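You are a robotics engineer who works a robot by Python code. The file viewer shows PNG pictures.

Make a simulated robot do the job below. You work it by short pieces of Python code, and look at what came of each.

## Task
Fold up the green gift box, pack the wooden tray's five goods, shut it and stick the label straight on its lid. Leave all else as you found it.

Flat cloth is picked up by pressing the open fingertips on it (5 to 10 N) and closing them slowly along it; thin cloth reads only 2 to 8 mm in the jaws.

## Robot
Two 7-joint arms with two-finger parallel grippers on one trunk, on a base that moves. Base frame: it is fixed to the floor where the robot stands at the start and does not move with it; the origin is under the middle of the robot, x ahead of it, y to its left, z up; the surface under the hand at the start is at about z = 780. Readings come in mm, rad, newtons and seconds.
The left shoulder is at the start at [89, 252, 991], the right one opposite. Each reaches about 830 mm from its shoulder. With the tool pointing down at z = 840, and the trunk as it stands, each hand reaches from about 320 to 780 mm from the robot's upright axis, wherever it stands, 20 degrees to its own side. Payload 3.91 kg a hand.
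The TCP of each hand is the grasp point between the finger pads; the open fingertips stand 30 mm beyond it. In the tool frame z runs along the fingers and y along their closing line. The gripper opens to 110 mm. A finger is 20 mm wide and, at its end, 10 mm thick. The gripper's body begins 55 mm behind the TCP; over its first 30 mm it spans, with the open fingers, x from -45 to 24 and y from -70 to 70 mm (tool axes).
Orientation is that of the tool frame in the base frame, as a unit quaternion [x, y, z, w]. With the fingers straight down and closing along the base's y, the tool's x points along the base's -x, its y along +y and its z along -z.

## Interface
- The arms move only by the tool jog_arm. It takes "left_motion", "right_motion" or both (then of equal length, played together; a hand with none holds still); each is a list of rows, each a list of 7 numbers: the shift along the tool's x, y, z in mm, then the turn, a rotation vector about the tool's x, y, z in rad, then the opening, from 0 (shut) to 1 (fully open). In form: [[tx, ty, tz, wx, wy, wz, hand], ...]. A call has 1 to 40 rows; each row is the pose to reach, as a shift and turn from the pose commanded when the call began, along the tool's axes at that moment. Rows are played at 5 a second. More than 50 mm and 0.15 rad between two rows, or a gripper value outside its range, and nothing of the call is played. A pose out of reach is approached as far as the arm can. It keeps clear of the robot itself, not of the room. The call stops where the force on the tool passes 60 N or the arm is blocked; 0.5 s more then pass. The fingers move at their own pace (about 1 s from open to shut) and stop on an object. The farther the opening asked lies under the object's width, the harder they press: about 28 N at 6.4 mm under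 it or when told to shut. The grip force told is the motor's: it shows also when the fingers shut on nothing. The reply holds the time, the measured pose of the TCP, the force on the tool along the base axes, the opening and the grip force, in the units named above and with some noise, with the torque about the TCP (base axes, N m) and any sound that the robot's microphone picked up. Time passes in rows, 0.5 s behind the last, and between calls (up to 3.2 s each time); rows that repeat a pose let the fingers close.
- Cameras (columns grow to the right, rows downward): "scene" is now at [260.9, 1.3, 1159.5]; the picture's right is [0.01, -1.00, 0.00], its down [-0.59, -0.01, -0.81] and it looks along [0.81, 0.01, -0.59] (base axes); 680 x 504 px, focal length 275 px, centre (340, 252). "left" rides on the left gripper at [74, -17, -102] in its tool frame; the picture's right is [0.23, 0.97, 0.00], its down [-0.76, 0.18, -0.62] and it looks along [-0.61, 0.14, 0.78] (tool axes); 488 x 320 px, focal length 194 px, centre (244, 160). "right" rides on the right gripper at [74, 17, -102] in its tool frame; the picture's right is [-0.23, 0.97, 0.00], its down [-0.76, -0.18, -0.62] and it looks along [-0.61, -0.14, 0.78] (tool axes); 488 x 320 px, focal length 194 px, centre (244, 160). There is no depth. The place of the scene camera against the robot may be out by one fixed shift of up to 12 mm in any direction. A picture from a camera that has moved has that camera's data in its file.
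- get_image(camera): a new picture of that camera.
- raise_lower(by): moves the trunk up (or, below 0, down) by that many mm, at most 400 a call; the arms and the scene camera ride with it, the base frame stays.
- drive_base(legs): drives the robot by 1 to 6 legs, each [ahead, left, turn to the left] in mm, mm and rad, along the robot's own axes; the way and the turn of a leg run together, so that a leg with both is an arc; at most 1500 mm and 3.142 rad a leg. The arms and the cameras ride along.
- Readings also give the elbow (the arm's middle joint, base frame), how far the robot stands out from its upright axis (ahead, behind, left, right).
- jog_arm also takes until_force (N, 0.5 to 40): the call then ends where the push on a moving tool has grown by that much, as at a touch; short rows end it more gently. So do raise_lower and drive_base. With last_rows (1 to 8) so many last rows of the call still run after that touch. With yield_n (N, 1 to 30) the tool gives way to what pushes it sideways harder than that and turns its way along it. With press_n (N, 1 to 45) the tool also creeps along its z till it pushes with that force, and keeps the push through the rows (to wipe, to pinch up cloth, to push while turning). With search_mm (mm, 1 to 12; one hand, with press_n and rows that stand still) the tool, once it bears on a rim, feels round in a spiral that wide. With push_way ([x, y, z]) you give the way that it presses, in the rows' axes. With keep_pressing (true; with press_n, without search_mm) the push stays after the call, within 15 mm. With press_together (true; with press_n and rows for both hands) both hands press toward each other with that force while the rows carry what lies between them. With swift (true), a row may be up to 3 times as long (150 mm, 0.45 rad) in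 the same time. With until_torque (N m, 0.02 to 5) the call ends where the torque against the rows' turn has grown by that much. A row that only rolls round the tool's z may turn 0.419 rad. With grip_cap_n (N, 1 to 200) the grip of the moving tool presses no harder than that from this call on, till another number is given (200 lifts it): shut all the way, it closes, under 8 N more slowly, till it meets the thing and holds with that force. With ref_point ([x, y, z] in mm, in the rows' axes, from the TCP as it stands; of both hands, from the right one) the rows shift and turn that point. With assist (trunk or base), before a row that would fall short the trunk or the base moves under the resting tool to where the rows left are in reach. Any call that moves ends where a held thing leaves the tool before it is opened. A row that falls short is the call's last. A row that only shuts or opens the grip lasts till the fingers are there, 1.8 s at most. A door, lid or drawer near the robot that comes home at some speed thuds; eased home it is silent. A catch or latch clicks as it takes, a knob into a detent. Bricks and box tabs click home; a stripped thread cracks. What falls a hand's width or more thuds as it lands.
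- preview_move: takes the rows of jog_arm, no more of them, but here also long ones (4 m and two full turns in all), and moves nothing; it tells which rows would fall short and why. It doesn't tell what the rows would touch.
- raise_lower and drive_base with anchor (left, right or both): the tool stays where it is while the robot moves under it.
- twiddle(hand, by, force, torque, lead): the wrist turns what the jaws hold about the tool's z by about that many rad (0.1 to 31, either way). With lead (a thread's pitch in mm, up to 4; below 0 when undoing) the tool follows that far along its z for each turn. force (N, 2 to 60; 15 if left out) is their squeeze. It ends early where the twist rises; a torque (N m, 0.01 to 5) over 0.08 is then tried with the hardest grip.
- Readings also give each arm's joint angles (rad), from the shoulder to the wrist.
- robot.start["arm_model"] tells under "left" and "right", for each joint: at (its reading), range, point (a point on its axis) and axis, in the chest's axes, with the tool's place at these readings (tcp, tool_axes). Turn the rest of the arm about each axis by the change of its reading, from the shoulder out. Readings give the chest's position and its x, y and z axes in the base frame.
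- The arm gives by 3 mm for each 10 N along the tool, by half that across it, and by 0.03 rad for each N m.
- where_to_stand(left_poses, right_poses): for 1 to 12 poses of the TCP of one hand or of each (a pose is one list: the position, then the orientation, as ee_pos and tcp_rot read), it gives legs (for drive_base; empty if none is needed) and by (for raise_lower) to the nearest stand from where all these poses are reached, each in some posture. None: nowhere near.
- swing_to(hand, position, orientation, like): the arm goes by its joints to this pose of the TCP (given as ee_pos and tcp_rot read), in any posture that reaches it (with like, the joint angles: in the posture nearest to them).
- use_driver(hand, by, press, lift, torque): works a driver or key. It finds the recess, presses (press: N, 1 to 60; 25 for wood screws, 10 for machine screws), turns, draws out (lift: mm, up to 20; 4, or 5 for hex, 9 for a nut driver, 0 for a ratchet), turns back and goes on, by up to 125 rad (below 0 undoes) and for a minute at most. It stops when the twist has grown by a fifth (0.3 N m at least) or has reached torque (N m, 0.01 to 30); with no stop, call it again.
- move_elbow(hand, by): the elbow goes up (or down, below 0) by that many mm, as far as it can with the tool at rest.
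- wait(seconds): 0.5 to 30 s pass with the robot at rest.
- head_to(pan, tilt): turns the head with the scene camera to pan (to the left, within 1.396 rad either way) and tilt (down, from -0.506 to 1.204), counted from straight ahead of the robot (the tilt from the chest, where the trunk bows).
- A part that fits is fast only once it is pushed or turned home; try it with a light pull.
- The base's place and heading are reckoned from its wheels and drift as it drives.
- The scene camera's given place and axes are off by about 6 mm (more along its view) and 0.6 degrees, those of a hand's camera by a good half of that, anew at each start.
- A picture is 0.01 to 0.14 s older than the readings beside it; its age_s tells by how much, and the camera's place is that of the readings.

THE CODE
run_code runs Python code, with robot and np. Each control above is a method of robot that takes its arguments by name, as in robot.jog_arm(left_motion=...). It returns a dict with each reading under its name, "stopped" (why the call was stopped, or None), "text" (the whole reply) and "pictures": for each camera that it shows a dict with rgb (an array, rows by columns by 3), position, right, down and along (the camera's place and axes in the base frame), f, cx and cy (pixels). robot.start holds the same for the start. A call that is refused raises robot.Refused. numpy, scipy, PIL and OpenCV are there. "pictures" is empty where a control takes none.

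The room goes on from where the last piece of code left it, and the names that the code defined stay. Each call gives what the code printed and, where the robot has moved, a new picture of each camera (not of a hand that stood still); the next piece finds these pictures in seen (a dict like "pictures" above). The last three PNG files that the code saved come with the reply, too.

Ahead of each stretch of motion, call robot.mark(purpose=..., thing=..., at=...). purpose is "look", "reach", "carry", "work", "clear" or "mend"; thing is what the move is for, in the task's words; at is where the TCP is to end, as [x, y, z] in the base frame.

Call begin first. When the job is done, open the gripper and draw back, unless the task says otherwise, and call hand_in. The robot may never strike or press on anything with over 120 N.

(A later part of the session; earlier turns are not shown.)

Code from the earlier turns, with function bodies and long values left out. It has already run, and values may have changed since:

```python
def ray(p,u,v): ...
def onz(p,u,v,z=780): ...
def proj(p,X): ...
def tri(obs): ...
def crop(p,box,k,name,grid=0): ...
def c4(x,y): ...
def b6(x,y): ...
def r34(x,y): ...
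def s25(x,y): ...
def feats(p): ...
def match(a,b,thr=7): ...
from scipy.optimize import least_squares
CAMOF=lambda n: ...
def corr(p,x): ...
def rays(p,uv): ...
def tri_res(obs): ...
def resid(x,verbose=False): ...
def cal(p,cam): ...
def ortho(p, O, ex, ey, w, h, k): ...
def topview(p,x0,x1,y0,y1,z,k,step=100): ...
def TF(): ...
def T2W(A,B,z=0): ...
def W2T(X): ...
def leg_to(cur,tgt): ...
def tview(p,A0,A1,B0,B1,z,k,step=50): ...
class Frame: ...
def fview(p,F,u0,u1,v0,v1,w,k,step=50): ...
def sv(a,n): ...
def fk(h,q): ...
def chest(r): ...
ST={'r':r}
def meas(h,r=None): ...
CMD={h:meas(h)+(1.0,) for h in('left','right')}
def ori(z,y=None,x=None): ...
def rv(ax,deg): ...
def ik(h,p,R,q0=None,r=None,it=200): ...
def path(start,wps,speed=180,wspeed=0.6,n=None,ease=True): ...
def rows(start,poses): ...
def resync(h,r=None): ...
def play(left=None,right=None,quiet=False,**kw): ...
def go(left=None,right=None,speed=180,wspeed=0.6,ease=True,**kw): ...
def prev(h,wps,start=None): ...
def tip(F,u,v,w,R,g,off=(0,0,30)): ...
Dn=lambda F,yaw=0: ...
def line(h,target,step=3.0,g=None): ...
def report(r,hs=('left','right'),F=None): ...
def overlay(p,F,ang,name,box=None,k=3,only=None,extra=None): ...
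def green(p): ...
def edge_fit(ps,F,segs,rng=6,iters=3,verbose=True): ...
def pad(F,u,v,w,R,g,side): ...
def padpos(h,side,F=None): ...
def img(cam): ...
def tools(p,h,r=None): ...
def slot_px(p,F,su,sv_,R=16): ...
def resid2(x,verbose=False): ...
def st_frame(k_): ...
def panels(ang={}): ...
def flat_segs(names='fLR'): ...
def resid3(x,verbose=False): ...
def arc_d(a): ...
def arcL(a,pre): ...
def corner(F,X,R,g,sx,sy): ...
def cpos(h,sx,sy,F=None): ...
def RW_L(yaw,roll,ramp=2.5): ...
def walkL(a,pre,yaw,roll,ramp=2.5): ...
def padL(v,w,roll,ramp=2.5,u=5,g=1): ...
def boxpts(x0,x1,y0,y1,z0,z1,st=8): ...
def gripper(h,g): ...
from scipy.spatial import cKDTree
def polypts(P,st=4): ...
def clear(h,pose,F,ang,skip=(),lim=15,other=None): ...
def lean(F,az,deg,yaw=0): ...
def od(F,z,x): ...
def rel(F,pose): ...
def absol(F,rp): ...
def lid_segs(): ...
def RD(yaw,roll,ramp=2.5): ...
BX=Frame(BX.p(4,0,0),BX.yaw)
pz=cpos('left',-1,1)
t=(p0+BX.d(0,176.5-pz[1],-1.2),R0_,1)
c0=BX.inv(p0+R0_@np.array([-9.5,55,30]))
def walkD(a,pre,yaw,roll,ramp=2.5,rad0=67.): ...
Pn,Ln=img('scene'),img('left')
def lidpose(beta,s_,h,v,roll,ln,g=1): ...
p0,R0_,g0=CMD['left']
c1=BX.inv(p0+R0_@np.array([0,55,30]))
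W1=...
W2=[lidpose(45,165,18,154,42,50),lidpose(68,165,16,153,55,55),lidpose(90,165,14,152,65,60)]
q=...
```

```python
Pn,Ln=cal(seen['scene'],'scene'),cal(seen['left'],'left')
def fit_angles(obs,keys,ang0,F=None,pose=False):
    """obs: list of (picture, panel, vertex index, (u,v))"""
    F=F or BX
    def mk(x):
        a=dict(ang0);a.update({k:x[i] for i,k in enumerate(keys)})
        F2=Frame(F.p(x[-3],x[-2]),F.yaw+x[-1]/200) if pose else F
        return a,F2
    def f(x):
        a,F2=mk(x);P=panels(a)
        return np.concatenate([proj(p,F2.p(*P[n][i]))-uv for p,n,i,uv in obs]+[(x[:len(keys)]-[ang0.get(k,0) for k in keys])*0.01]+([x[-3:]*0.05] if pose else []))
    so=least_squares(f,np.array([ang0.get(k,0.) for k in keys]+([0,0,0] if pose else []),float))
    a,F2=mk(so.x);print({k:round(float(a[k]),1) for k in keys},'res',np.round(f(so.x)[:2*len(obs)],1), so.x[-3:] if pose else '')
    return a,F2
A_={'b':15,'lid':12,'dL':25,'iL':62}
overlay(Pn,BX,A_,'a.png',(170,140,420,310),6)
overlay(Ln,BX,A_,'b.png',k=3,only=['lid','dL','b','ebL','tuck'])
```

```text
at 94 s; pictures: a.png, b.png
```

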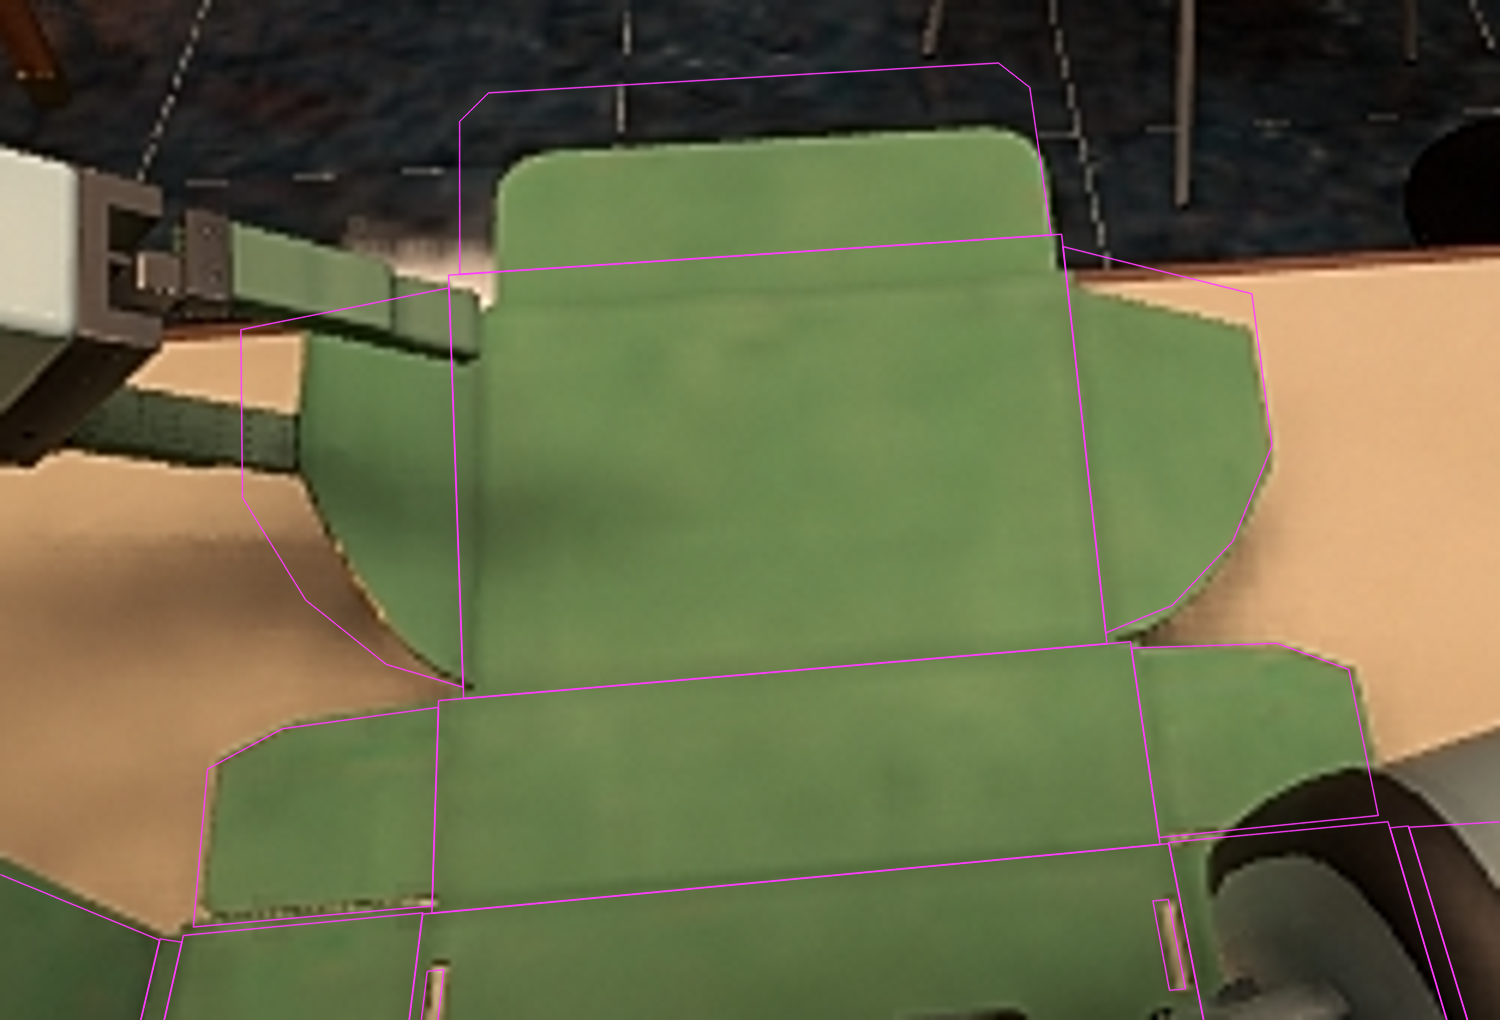

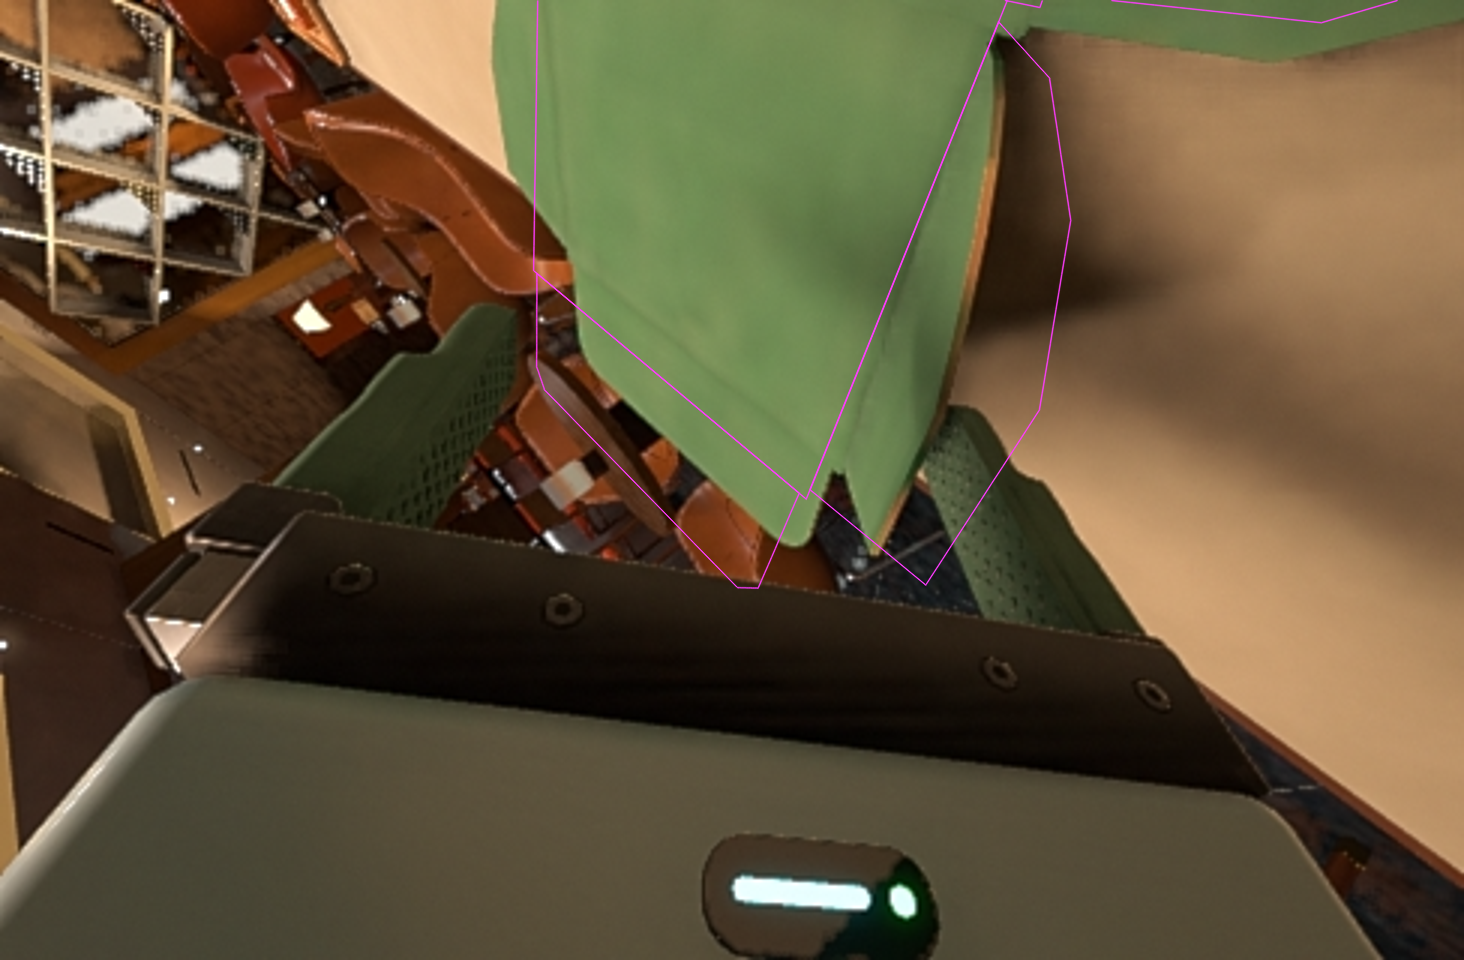

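```python
k6=lambda x,y:(170+x/6-.5,140+y/6-.5);k3=lambda x,y:(x/3-.5,y/3-.5)
obs=[(Pn,'dL',4,k6(305,335)),(Ln,'dL',4,k3(877,552)),(Pn,'dR',4,k6(1250,326)),(Pn,'lid',2,k6(484,310)),(Pn,'lid',1,k6(1072,273)),(Ln,'lid',2,k3(836,470)),(Pn,'ebL',3,k6(292,721)),(Pn,'ebL',2,k6(217,762)),(Pn,'ebR',2,k6(1355,668)),(Pn,'ebL',1,k6(203,912)),(Ln,'ebL',3,k3(1280,61))]
A_,F_=fit_angles(obs,['b','lid','dL'],A_,pose=True)
print(panels(A_)['dL'][3],F_.inv(BX.p(*cpos('left',1,1))),F_.inv(BX.p(*cpos('left',-1,1))))
crop(Ln,(270,100,370,200),10,'a.png')
```

```text
{'b': 10.6, 'lid': 8.0, 'dL': 44.0} res [ 0.2 -4.3  0.8  0.8  1.  -0.1  0.9 -1.   0.2 -0.3  1.1  0.3  1.7 -0.6  1.6 -1.1  0.1  1.1  0.4 -0.9  0.8 -1.1] [ 3.4 -0.8 -3.9]
[204.8 162.6  83.4] [208.6 160.1  79.4] [225.4 160.4  88.2]
at 94 s; pictures: a.png
```

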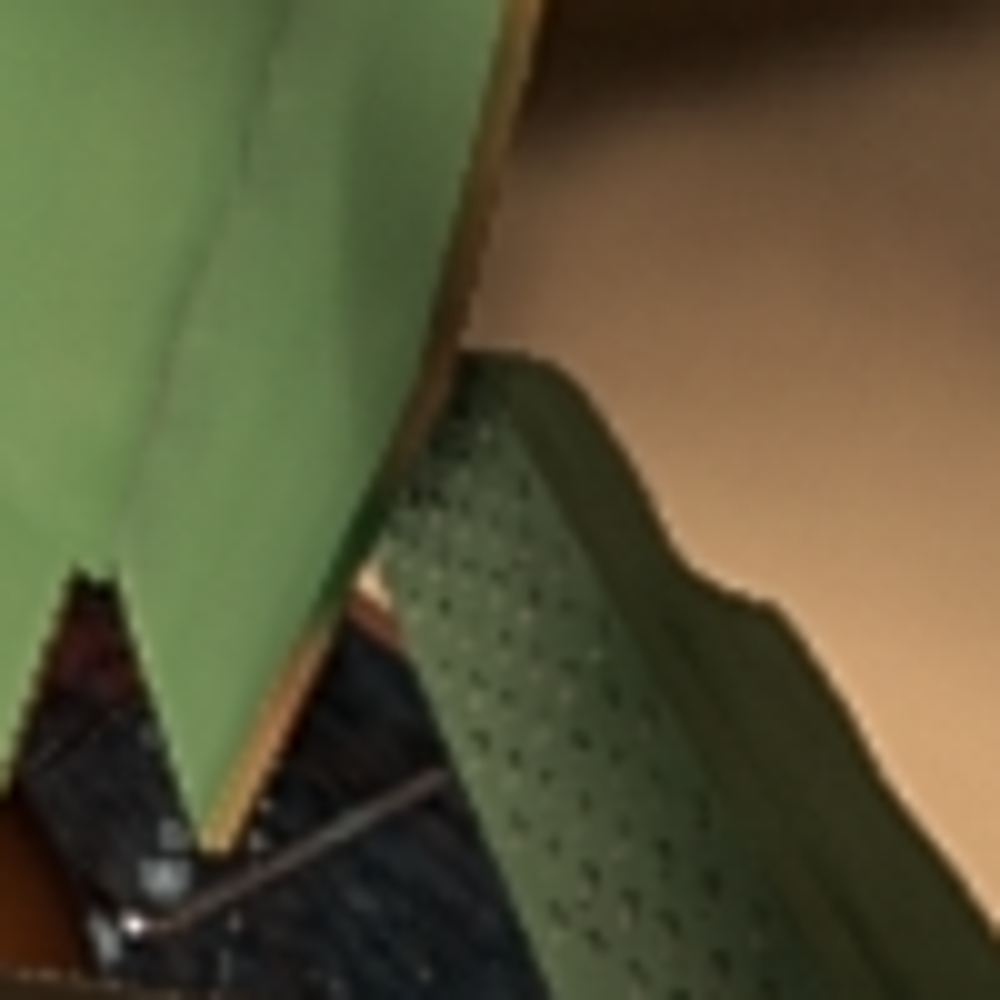

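```python
BX=Frame((BX.o+F_.o)/2,(BX.yaw+F_.yaw)/2)
def lidR(beta,d):
    b=np.radians(beta);return BX.R@ori(d,y=(np.sin(b),0,-np.cos(b)))
def lp(u,v,w,beta,d,g=1): return pad(BX,u,v,w,lidR(beta,d),g,1)
def pol(beta,s_,h):
    b=np.radians(beta);return 80+s_*np.cos(b)-h*np.sin(b),s_*np.sin(b)+h*np.cos(b)
Win=[pad(BX,236,160,46,RD(0,10,50),1,1),pad(BX,232,150,30,RD(0,3,56),1,1),pad(BX,228,139,19,RD(0,0,60),1,1),pad(BX,225,129,13,RD(0,0,62),1,1)]
Wup=[]
for beta,s_,h,v,d,g in[(15,145,12,128,(0.05,-.89,-.45),1),(35,145,9,124,(0.05,-.91,-.42),.9),(60,145,6,118,(0,-.91,-.42),.75),(85,143,3,113,(-.03,-.9,-.43),.65),(105,141,2,111,(-.06,-.89,-.46),.6),(127,139,2,110,(-.1,-.86,-.5),.6)]:
    u,w=pol(beta,s_,h);Wup.append(lp(u,v,w,beta+4,d,g))
q=None
for w_,a in zip(Win+Wup,[{'dL':43},{'dL':36},{'dL':32},{'dL':30},{'b':8,'lid':12,'dL':25},{'b':28,'lid':15,'dL':20},{'b':52,'lid':17,'dL':10},{'b':77,'lid':17},{'b':97,'lid':17},{'b':135,'lid':-16}]):
    q,e,pts=ik('left',w_[0],w_[1],q0=q);print(np.round(q,2).tolist(),round(e,1),W2T(pts[3]),W2T(pts[5]),clear('left',w_,BX,dict(a,iL=62),other=CMD['right']))
prev('left',Win+Wup)
```

```text
[1.58, 0.59, -1.02, 1.08, 1.91, -1.21, 0.15] 0.0 [ 185.7 1492.7 1008. ] [ 483.2 1410.7 1006.8] ['f+/dL:1', 'hand:251']
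[1.59, 0.51, -1.03, 0.86, 2.04, -1.3, 0.07] 0.0 [ 198.5 1468.1 1005.2] [ 502.1 1419.4  978.4] ['f+/dL:1', 'hand:261']
[1.59, 0.46, -1.03, 0.76, 2.12, -1.34, 0.02] 0.0 [ 203.3 1453.9 1000.6] [ 506.9 1419.9  956.6] ['f+/dL:0', 'f+/table:10', 'hand:260']
[1.57, 0.46, -1.04, 0.76, 2.16, -1.32, 0.0] 0.0 [ 201.7 1451.9  994.9] [ 504.  1415.3  944.9] ['f+/dL:1', 'f+/table:4', 'hand:252']
[1.51, 0.63, -1.02, 1.13, 2.16, -1.17, -0.17] 0.0 [ 170.5 1503.4  991.7] [ 466.3 1417.1  974. ] ['f+/dL:1', 'hand:223']
[1.47, 0.76, -1.01, 1.37, 2.2, -1.1, -0.45] 0.0 [ 143.2 1539.1  995.8] [ 429.1 1422.9  995.9] ['f+/lid:11', 'f+/dL:2', 'hand:188']
[1.43, 0.88, -0.99, 1.59, 2.22, -1.08, -0.81] 0.0 [ 115.  1569.5 1004.6] [ 388.4 1426.6 1015.9] ['f+/lid:3', 'f+/dL:1', 'body/dL:6', 'hand:151']
[1.37, 1.01, -1.0, 1.81, 2.23, -1.01, -1.17] 0.0 [  81.4 1596.8 1013.9] [ 339.2 1427.2 1018.5] ['f+/lid:2', 'f+/dL:1', 'body/dL:2', 'hand:121']
[1.31, 1.1, -1.02, 1.94, 2.22, -0.97, -1.49] 0.0 [  56.2 1612.9 1021. ] [ 302.1 1426.7 1008.7] ['f+/lid:1', 'f+/dL:1', 'body/dL:1', 'hand:106']
[1.24, 1.17, -1.06, 2.03, 2.18, -0.93, -1.88] 0.0 [  35.6 1622.6 1023.6] [ 269.8 1425.6  983.4] ['f+/lid:1', 'f+/dL:0', 'body/dL:2', 'hand:98']
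left every row is in reach
at 94 s; pictures: scene
```

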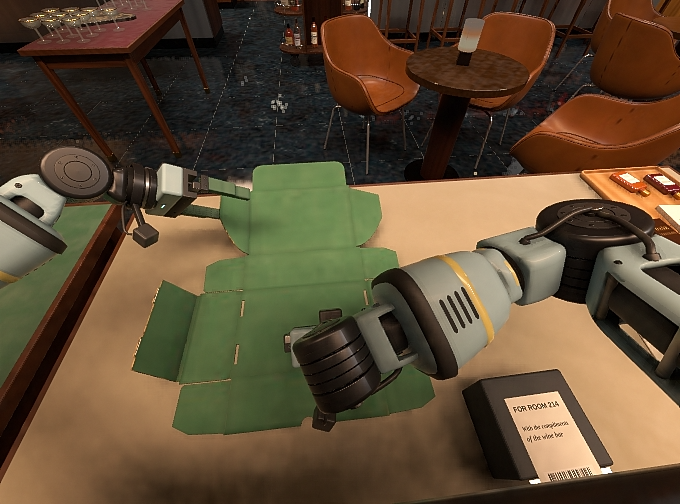

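```python
Wup=[]
for beta,s_,h,v,d,g in[(15,145,12,128,(0.05,-.89,-.45),1),(35,145,9,126,(0.05,-.91,-.42),.9),(60,145,6,122,(0,-.91,-.42),.75),(85,143,3,120,(-.03,-.9,-.43),.65),(105,141,2,119,(-.06,-.89,-.46),.6),(127,139,2,119,(-.1,-.86,-.5),.6)]:
    u,w=pol(beta,s_,h);Wup.append(lp(u,v,w,beta+4,d,g))
r=go(left=Win,speed=60,wspeed=0.4)
Ln=img('left');crop(Ln,(220,60,420,220),5,'a.png')
r=go(left=Wup[:2],speed=70,wspeed=0.5)
print(padpos('left',1))
```

```text
left: tcp[225.3 130.2  76.1] tip[225.2 103.8  62. ] F[ 0.   2.  -0.7] T[0.17, 0.02, -0.03] w109.8 g0.0 q[1.54, 0.44, -0.94, 0.78, 2.07, -1.35, 0.02] elbT[ 203.  1450.6  987.7]
  >> ['right_still pressing with: 45']
 left: tcp[159.8 138.1 137.3] tip[161.5 111.  124.7] F[ 1.7  4.  -2. ] T[0.2, 0.04, 0.18] w99.3 g2.0 q[1.36, 0.72, -0.81, 1.39, 2.06, -1.18, -0.39] elbT[ 139.7 1528.8  972.6]
  >> ['right_still pressing with: 45']
[194.2 128.4  91.7]
at 99 s; pictures: scene, left, a.png
```

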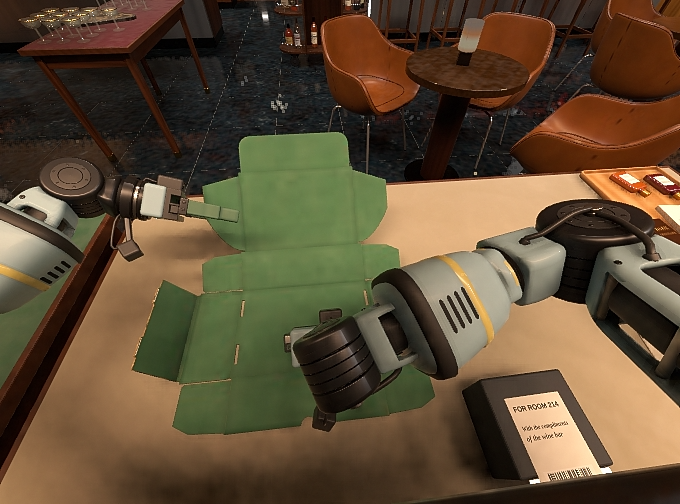

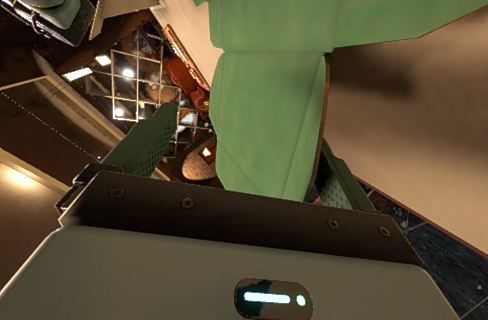

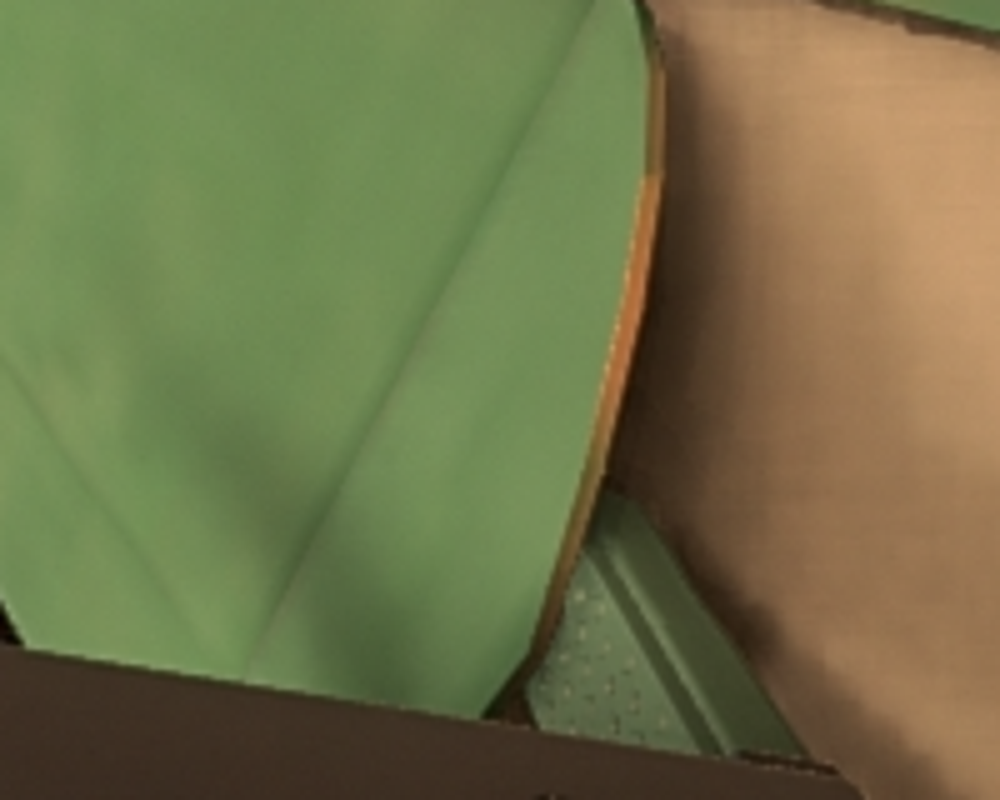

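```python
Pn,Ln=cal(seen['scene'],'scene'),cal(seen['left'],'left')
obs=[(Pn,'dL',4,(203.5,184.5)),(Pn,'dR',4,(384.5,180)),(Pn,'lid',2,(240,171.5)),(Pn,'lid',1,(352,167)),(Pn,'ebL',2,(202.5,265)),(Pn,'ebR',2,(399,250)),(Pn,'ebL',1,(203,291.5)),(Pn,'b',2,(243,252)),(Pn,'b',1,(363,244))]
A_,F_=fit_angles(obs,['b','lid','dL'],{'b':27,'lid':15,'dL':20,'iL':62})
overlay(Pn,BX,A_,'a.png',(170,120,420,310),6)
```

```text
{'b': 30.6, 'lid': 9.5, 'dL': 43.1} res [ 0.   0.1 -0.3 -0.8 -1.9  1.9 -1.8  0.  -0.4 -0.6 -2.1 -0.9 -0.3  0.7 -2.2  0.5 -3.1 -0.6]
at 99 s; pictures: a.png
```

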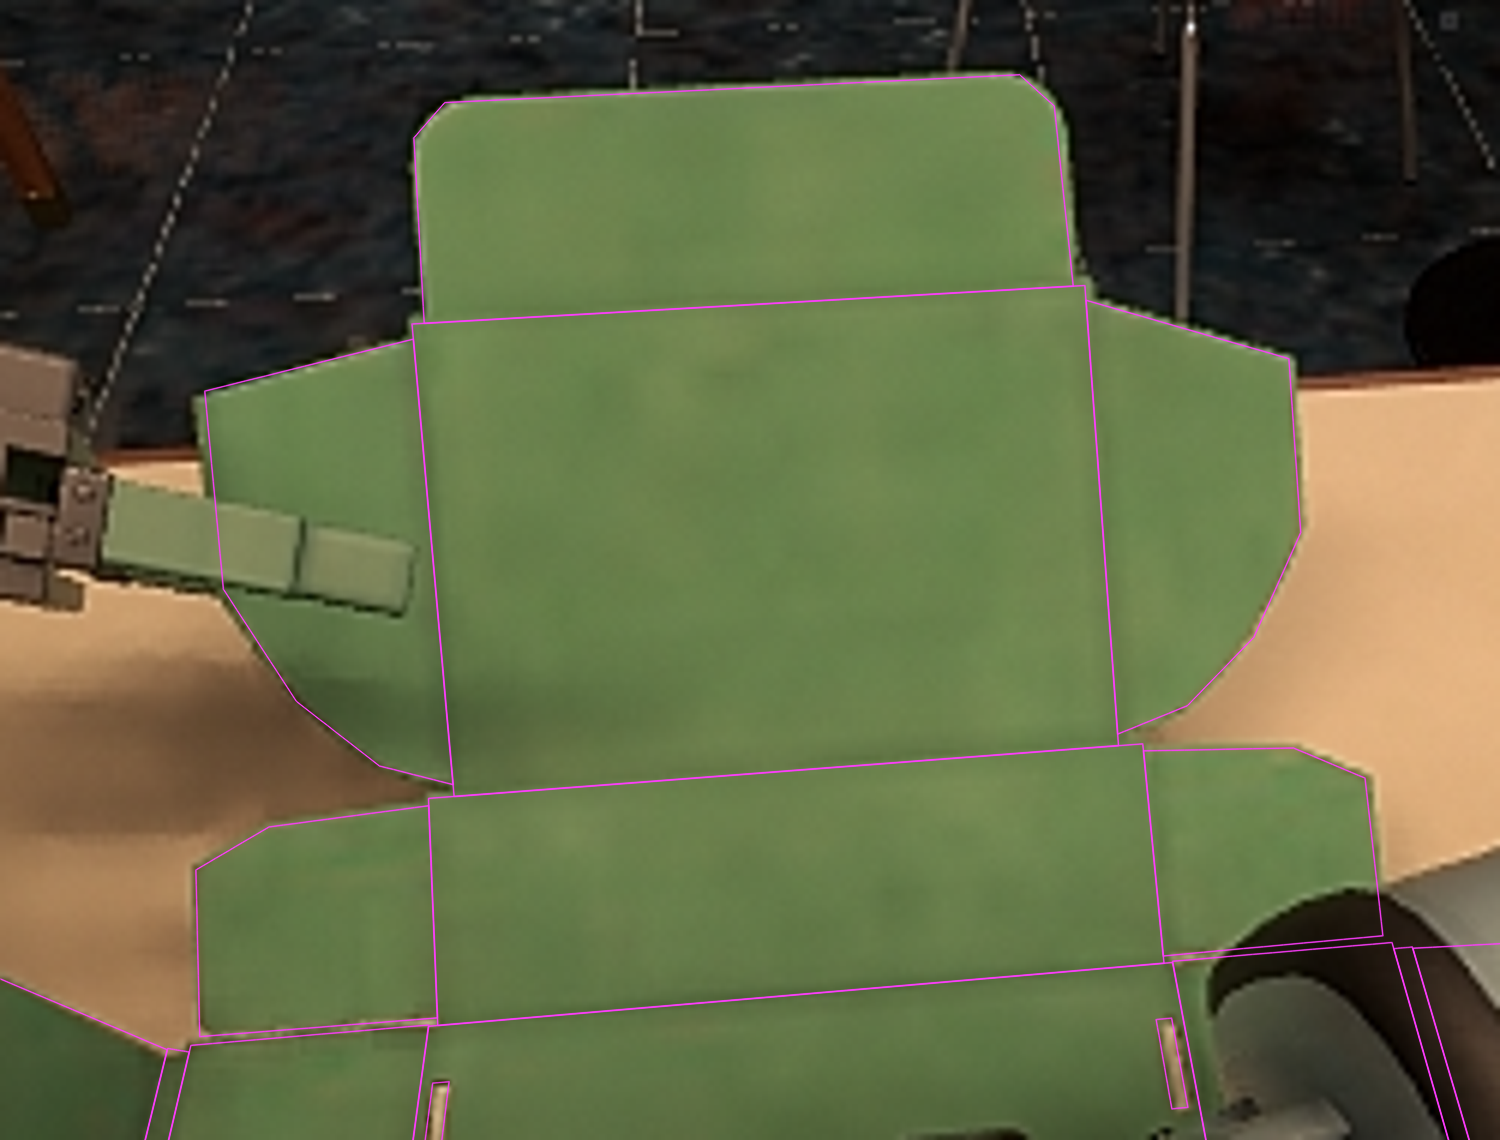

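```python
Wup=[]
for beta,s_,h,v,d,g in[(48,145,8,130,(0.03,-.91,-.42),.85),(65,145,6,131,(0,-.91,-.42),.75),(92,143,5,131,(-.05,-.9,-.43),.65)]:
    u,w=pol(beta,s_,h);Wup.append(lp(u,v,w,beta+4,d,g))
r=go(left=Wup,speed=80,wspeed=0.5)
print(padpos('left',1))
Pn,Ln=img('scene'),img('left')
A_={'b':88,'lid':12,'dL':20,'iL':62}
overlay(Pn,BX,A_,'a.png',(130,110,440,340),5)
overlay(Ln,BX,A_,'b.png',k=3,only=['lid','dL','b','ebL','tuck'])
```

```text
left: tcp[ 34.4 162.3 154.4] tip[ 33.  135.2 141.5] F[ 2.1  0.7 -1.4] T[0.05, 0.01, 0.03] w71.5 g1.0 q[1.07, 0.97, -0.61, 1.86, 2.1, -1.18, -1.21] elbT[  54.  1591.1  970.3]
  >> ['right_still pressing with: 45']
[ 68.5 132.2 144. ]
at 102 s; pictures: scene, left, a.png, b.png
```

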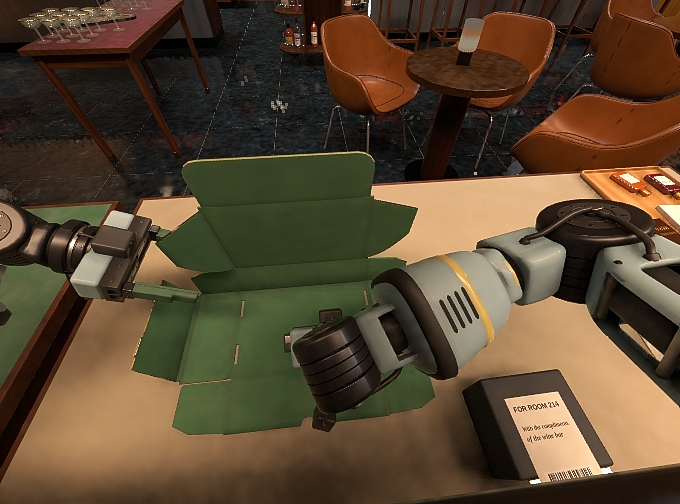

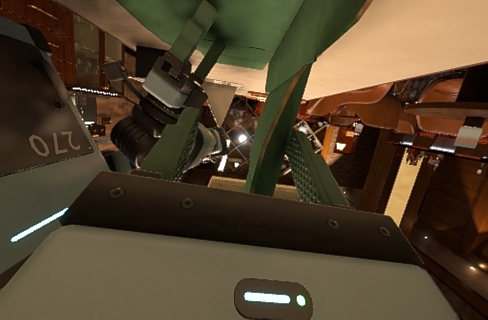

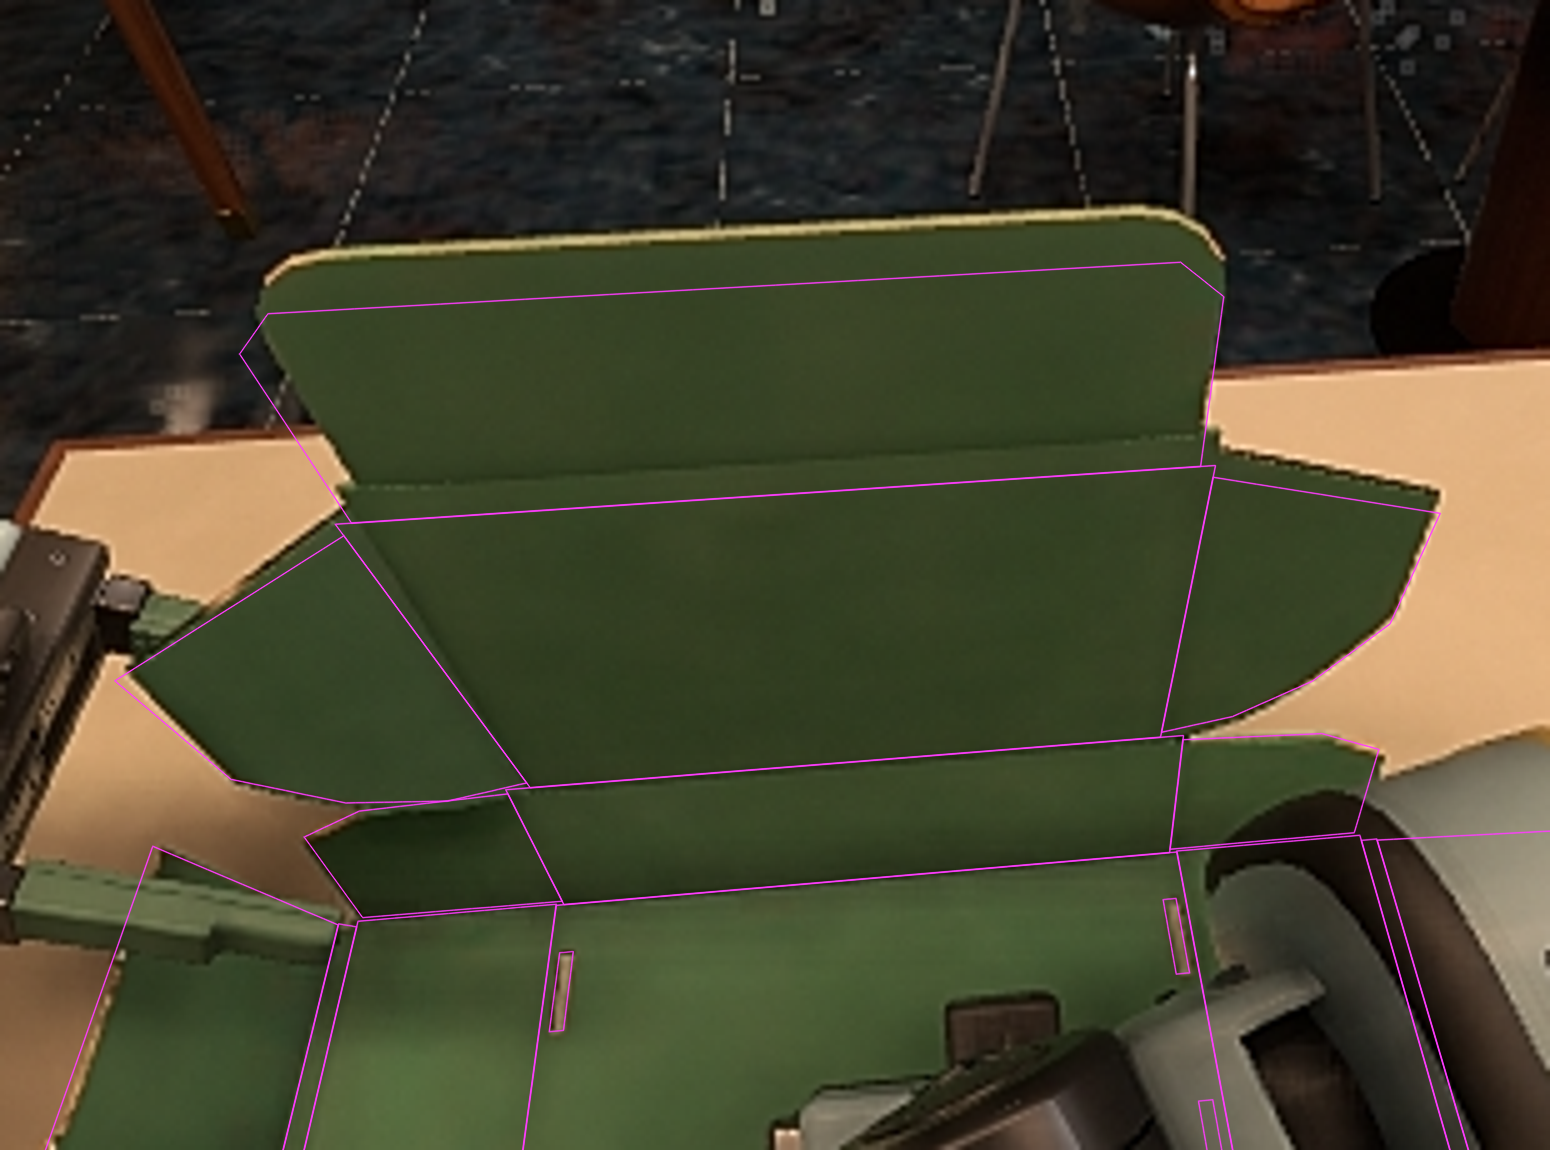

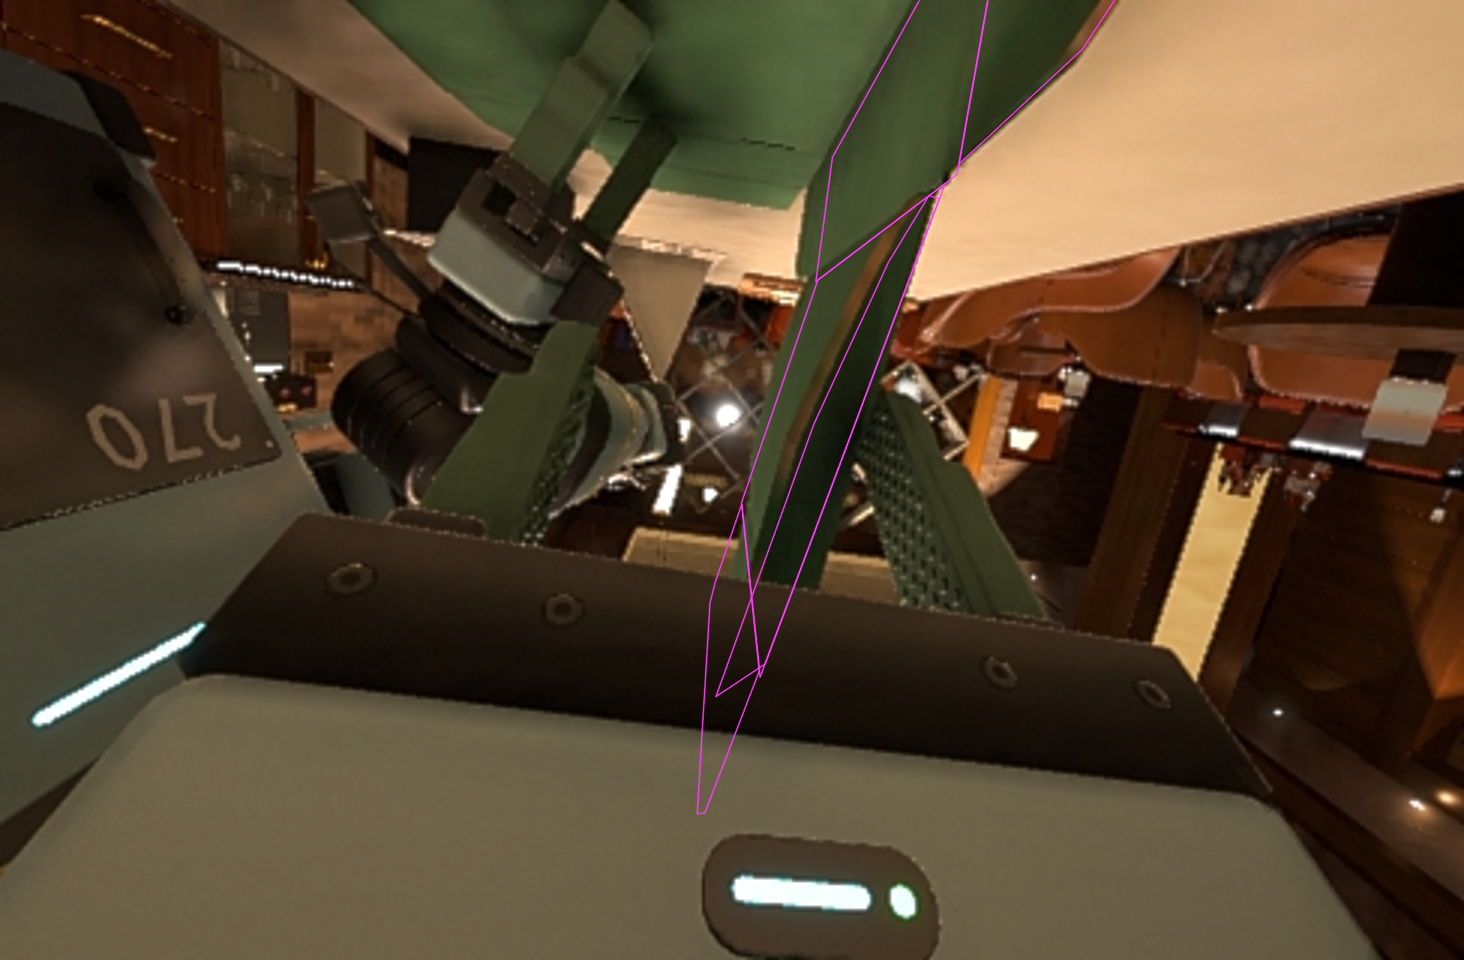

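```python
pm,Rm=meas('right');edge=pm+Rm@np.array([10,0,30.]);print(BX.inv(edge))
def holder(ln,du=0):
    R=rv(BX.d(0,1,0),-(ln-28))@Rm;return (edge+BX.d(du,0,0)-R@np.array([10,0,30.]),R,1)
def armpts(h,q):
    c,Rc=chest(ST['r']);pts=c+fk(h,q)[2]@Rc.T;return pts
for ln in(28,38,43,47):
    ps=holder(ln);q,e,pts=ik('right',ps[0],ps[1])
    print(ln,np.round(q,2).tolist(),round(e,1),W2T(pts[3]),W2T(pts[5]))
    el,wr=BX.inv(pts[3]),BX.inv(pts[5]);ax=(el-wr)/np.linalg.norm(el-wr)
    for b in(115,120,125,130,135):
        P=panels({'b':b,'lid':8});T=cKDTree(np.concatenate([polypts(P[n]) for n in('lid','tuck','dR')]))
        fa=min(T.query(wr+ax*d)[0]-rad for d,rad in((70,40),(110,72),(150,66),(200,52)))
        print('   ',b,[c for c in clear('right',ps,BX,{'b':b,'lid':8,'iL':62},lim=25) if 'f+' not in c and 'f-' not in c],'forearm',round(fa))
    prev('right',[ps])
```

```text
[-32.9 -45.4   2.3]
28 [1.73, 0.25, -1.79, 2.13, -2.48, 1.67, -1.22] 0.0 [ 238.4  771.6 1015.3] [ 152.7 1065.9  978.8]
    115 ['wrist/tuck:20'] forearm -5
    120 ['body/lid:25', 'wrist/lid:19', 'wrist/tuck:2'] forearm -21
    125 ['body/lid:8', 'wrist/lid:2', 'wrist/tuck:1'] forearm -28
    130 ['body/lid:2', 'wrist/lid:1', 'wrist/tuck:1', 'body/dR:9'] forearm -27
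    135 ['body/lid:1', 'wrist/lid:1', 'body/tuck:22', 'wrist/tuck:1', 'body/dR:5', 'wrist/dR:24'] forearm -8
right every row is in reach
38 [1.68, 0.22, -1.86, 2.17, -2.7, 1.78, -1.17] 0.0 [232.9 780.7 997.6] [ 120.1 1065.3  958.6]
    115 [] forearm 17
    120 [] forearm -3
    125 ['wrist/tuck:7'] forearm -21
    130 ['body/lid:12', 'wrist/lid:9', 'wrist/tuck:1'] forearm -31
    135 ['body/lid:1', 'wrist/lid:3', 'body/tuck:19', 'wrist/tuck:1', 'body/dR:12'] forearm -34
right every row is in reach
43 [1.65, 0.2, -1.89, 2.18, -2.82, 1.84, -1.16] 0.0 [229.2 785.4 987.8] [ 105.2 1065.   946.4]
    115 [] forearm 31
    120 [] forearm 9
    125 [] forearm -11
    130 ['body/lid:23', 'wrist/lid:23', 'wrist/tuck:1'] forearm -27
    135 ['body/lid:4', 'wrist/lid:4', 'body/tuck:18', 'wrist/tuck:1', 'body/dR:23'] forearm -33
right every row is in reach
47 [1.69, 0.17, -1.97, 2.18, -2.86, 1.86, -1.08] 0.0 [234.3 796.8 996.9] [  94.1 1064.9  935.8]
    115 ['cam/table:16'] forearm 34
    120 ['cam/table:16'] forearm 13
    125 ['cam/table:16'] forearm -8
    130 ['wrist/tuck:16', 'cam/table:16'] forearm -27
    135 ['body/lid:13', 'wrist/lid:13', 'body/tuck:18', 'wrist/tuck:1', 'cam/table:16'] forearm -37
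right every row is in reach
at 102 s; pictures: scene
```

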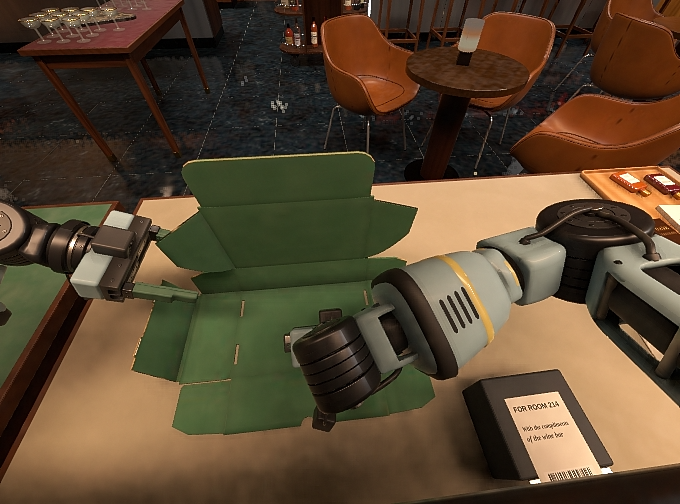

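```python
resync('right')
p0,R0_,_=CMD['right'];e0=p0+R0_@np.array([10,0,30.])
pp=[]
for a in(3,7,11,14,15):
    R=rv(BX.d(0,1,0),-a)@R0_;pp.append((e0-R@np.array([10,0,30.]),R,1))
robot.mark(purpose="work",thing="floor of the green gift box",at=list(pp[-1][0]))
r=play(right=pp,press_n=35,push_way=list(R0_.T@np.array([0,0,-1.])),keep_pressing=True)
Wup=[]
for beta,s_,h,v,d,g in[(108,143,5,131,(-.07,-.89,-.46),.6),(126,143,5,131,(-.1,-.87,-.49),.6)]:
    u,w=pol(beta,s_,h);Wup.append(lp(u,v,w,beta+4,d,g))
print(clear('left',Wup[-1],BX,{'b':123,'lid':8,'dL':24,'iL':62},other=CMD['right']))
robot.mark(purpose="work",thing="back wall of the green gift box",at=list(Wup[-1][0]))
r=go(left=Wup,speed=70,wspeed=0.5)
print(padpos('left',1))
Pn,Ln=img('scene'),img('left')
A_={'b':123,'lid':8,'dL':24,'iL':62}
overlay(Pn,BX,A_,'a.png',(100,180,460,440),4)
overlay(Ln,BX,A_,'b.png',k=3,only=['lid','dL','b','ebL','tuck'])
```

```text
right: tcp[-47.6 -45.1  29.6] tip[-26.6 -45.    8.2] F[ 0.5 -5.5 37.2] T[-0.24, -0.52, -0.25] w109.7 g0.1 q[1.72, 0.18, -1.94, 2.18, -2.77, 1.82, -1.09] elbT[ 239.5  792.7 1005.9]
  >> ['right_still pressing with: 35']
['f+/lid:12', 'f+/dL:2', 'hand:128']
 left: tcp[-31.9 168.7 111.2] tip[-34.8 142.6  96.7] F[0.6 0.8 0. ] T[-0.01, -0.0, 0.07] w66.9 g0.0 q[0.83, 1.07, -0.53, 2.03, 2.05, -1.14, -1.8] elbT[   2.1 1611.6  969.8]
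  >> ['right_still pressing with: 35']
[ -8.5 130.4 113.2]
at 105 s; pictures: scene, right, left, a.png, b.png
```

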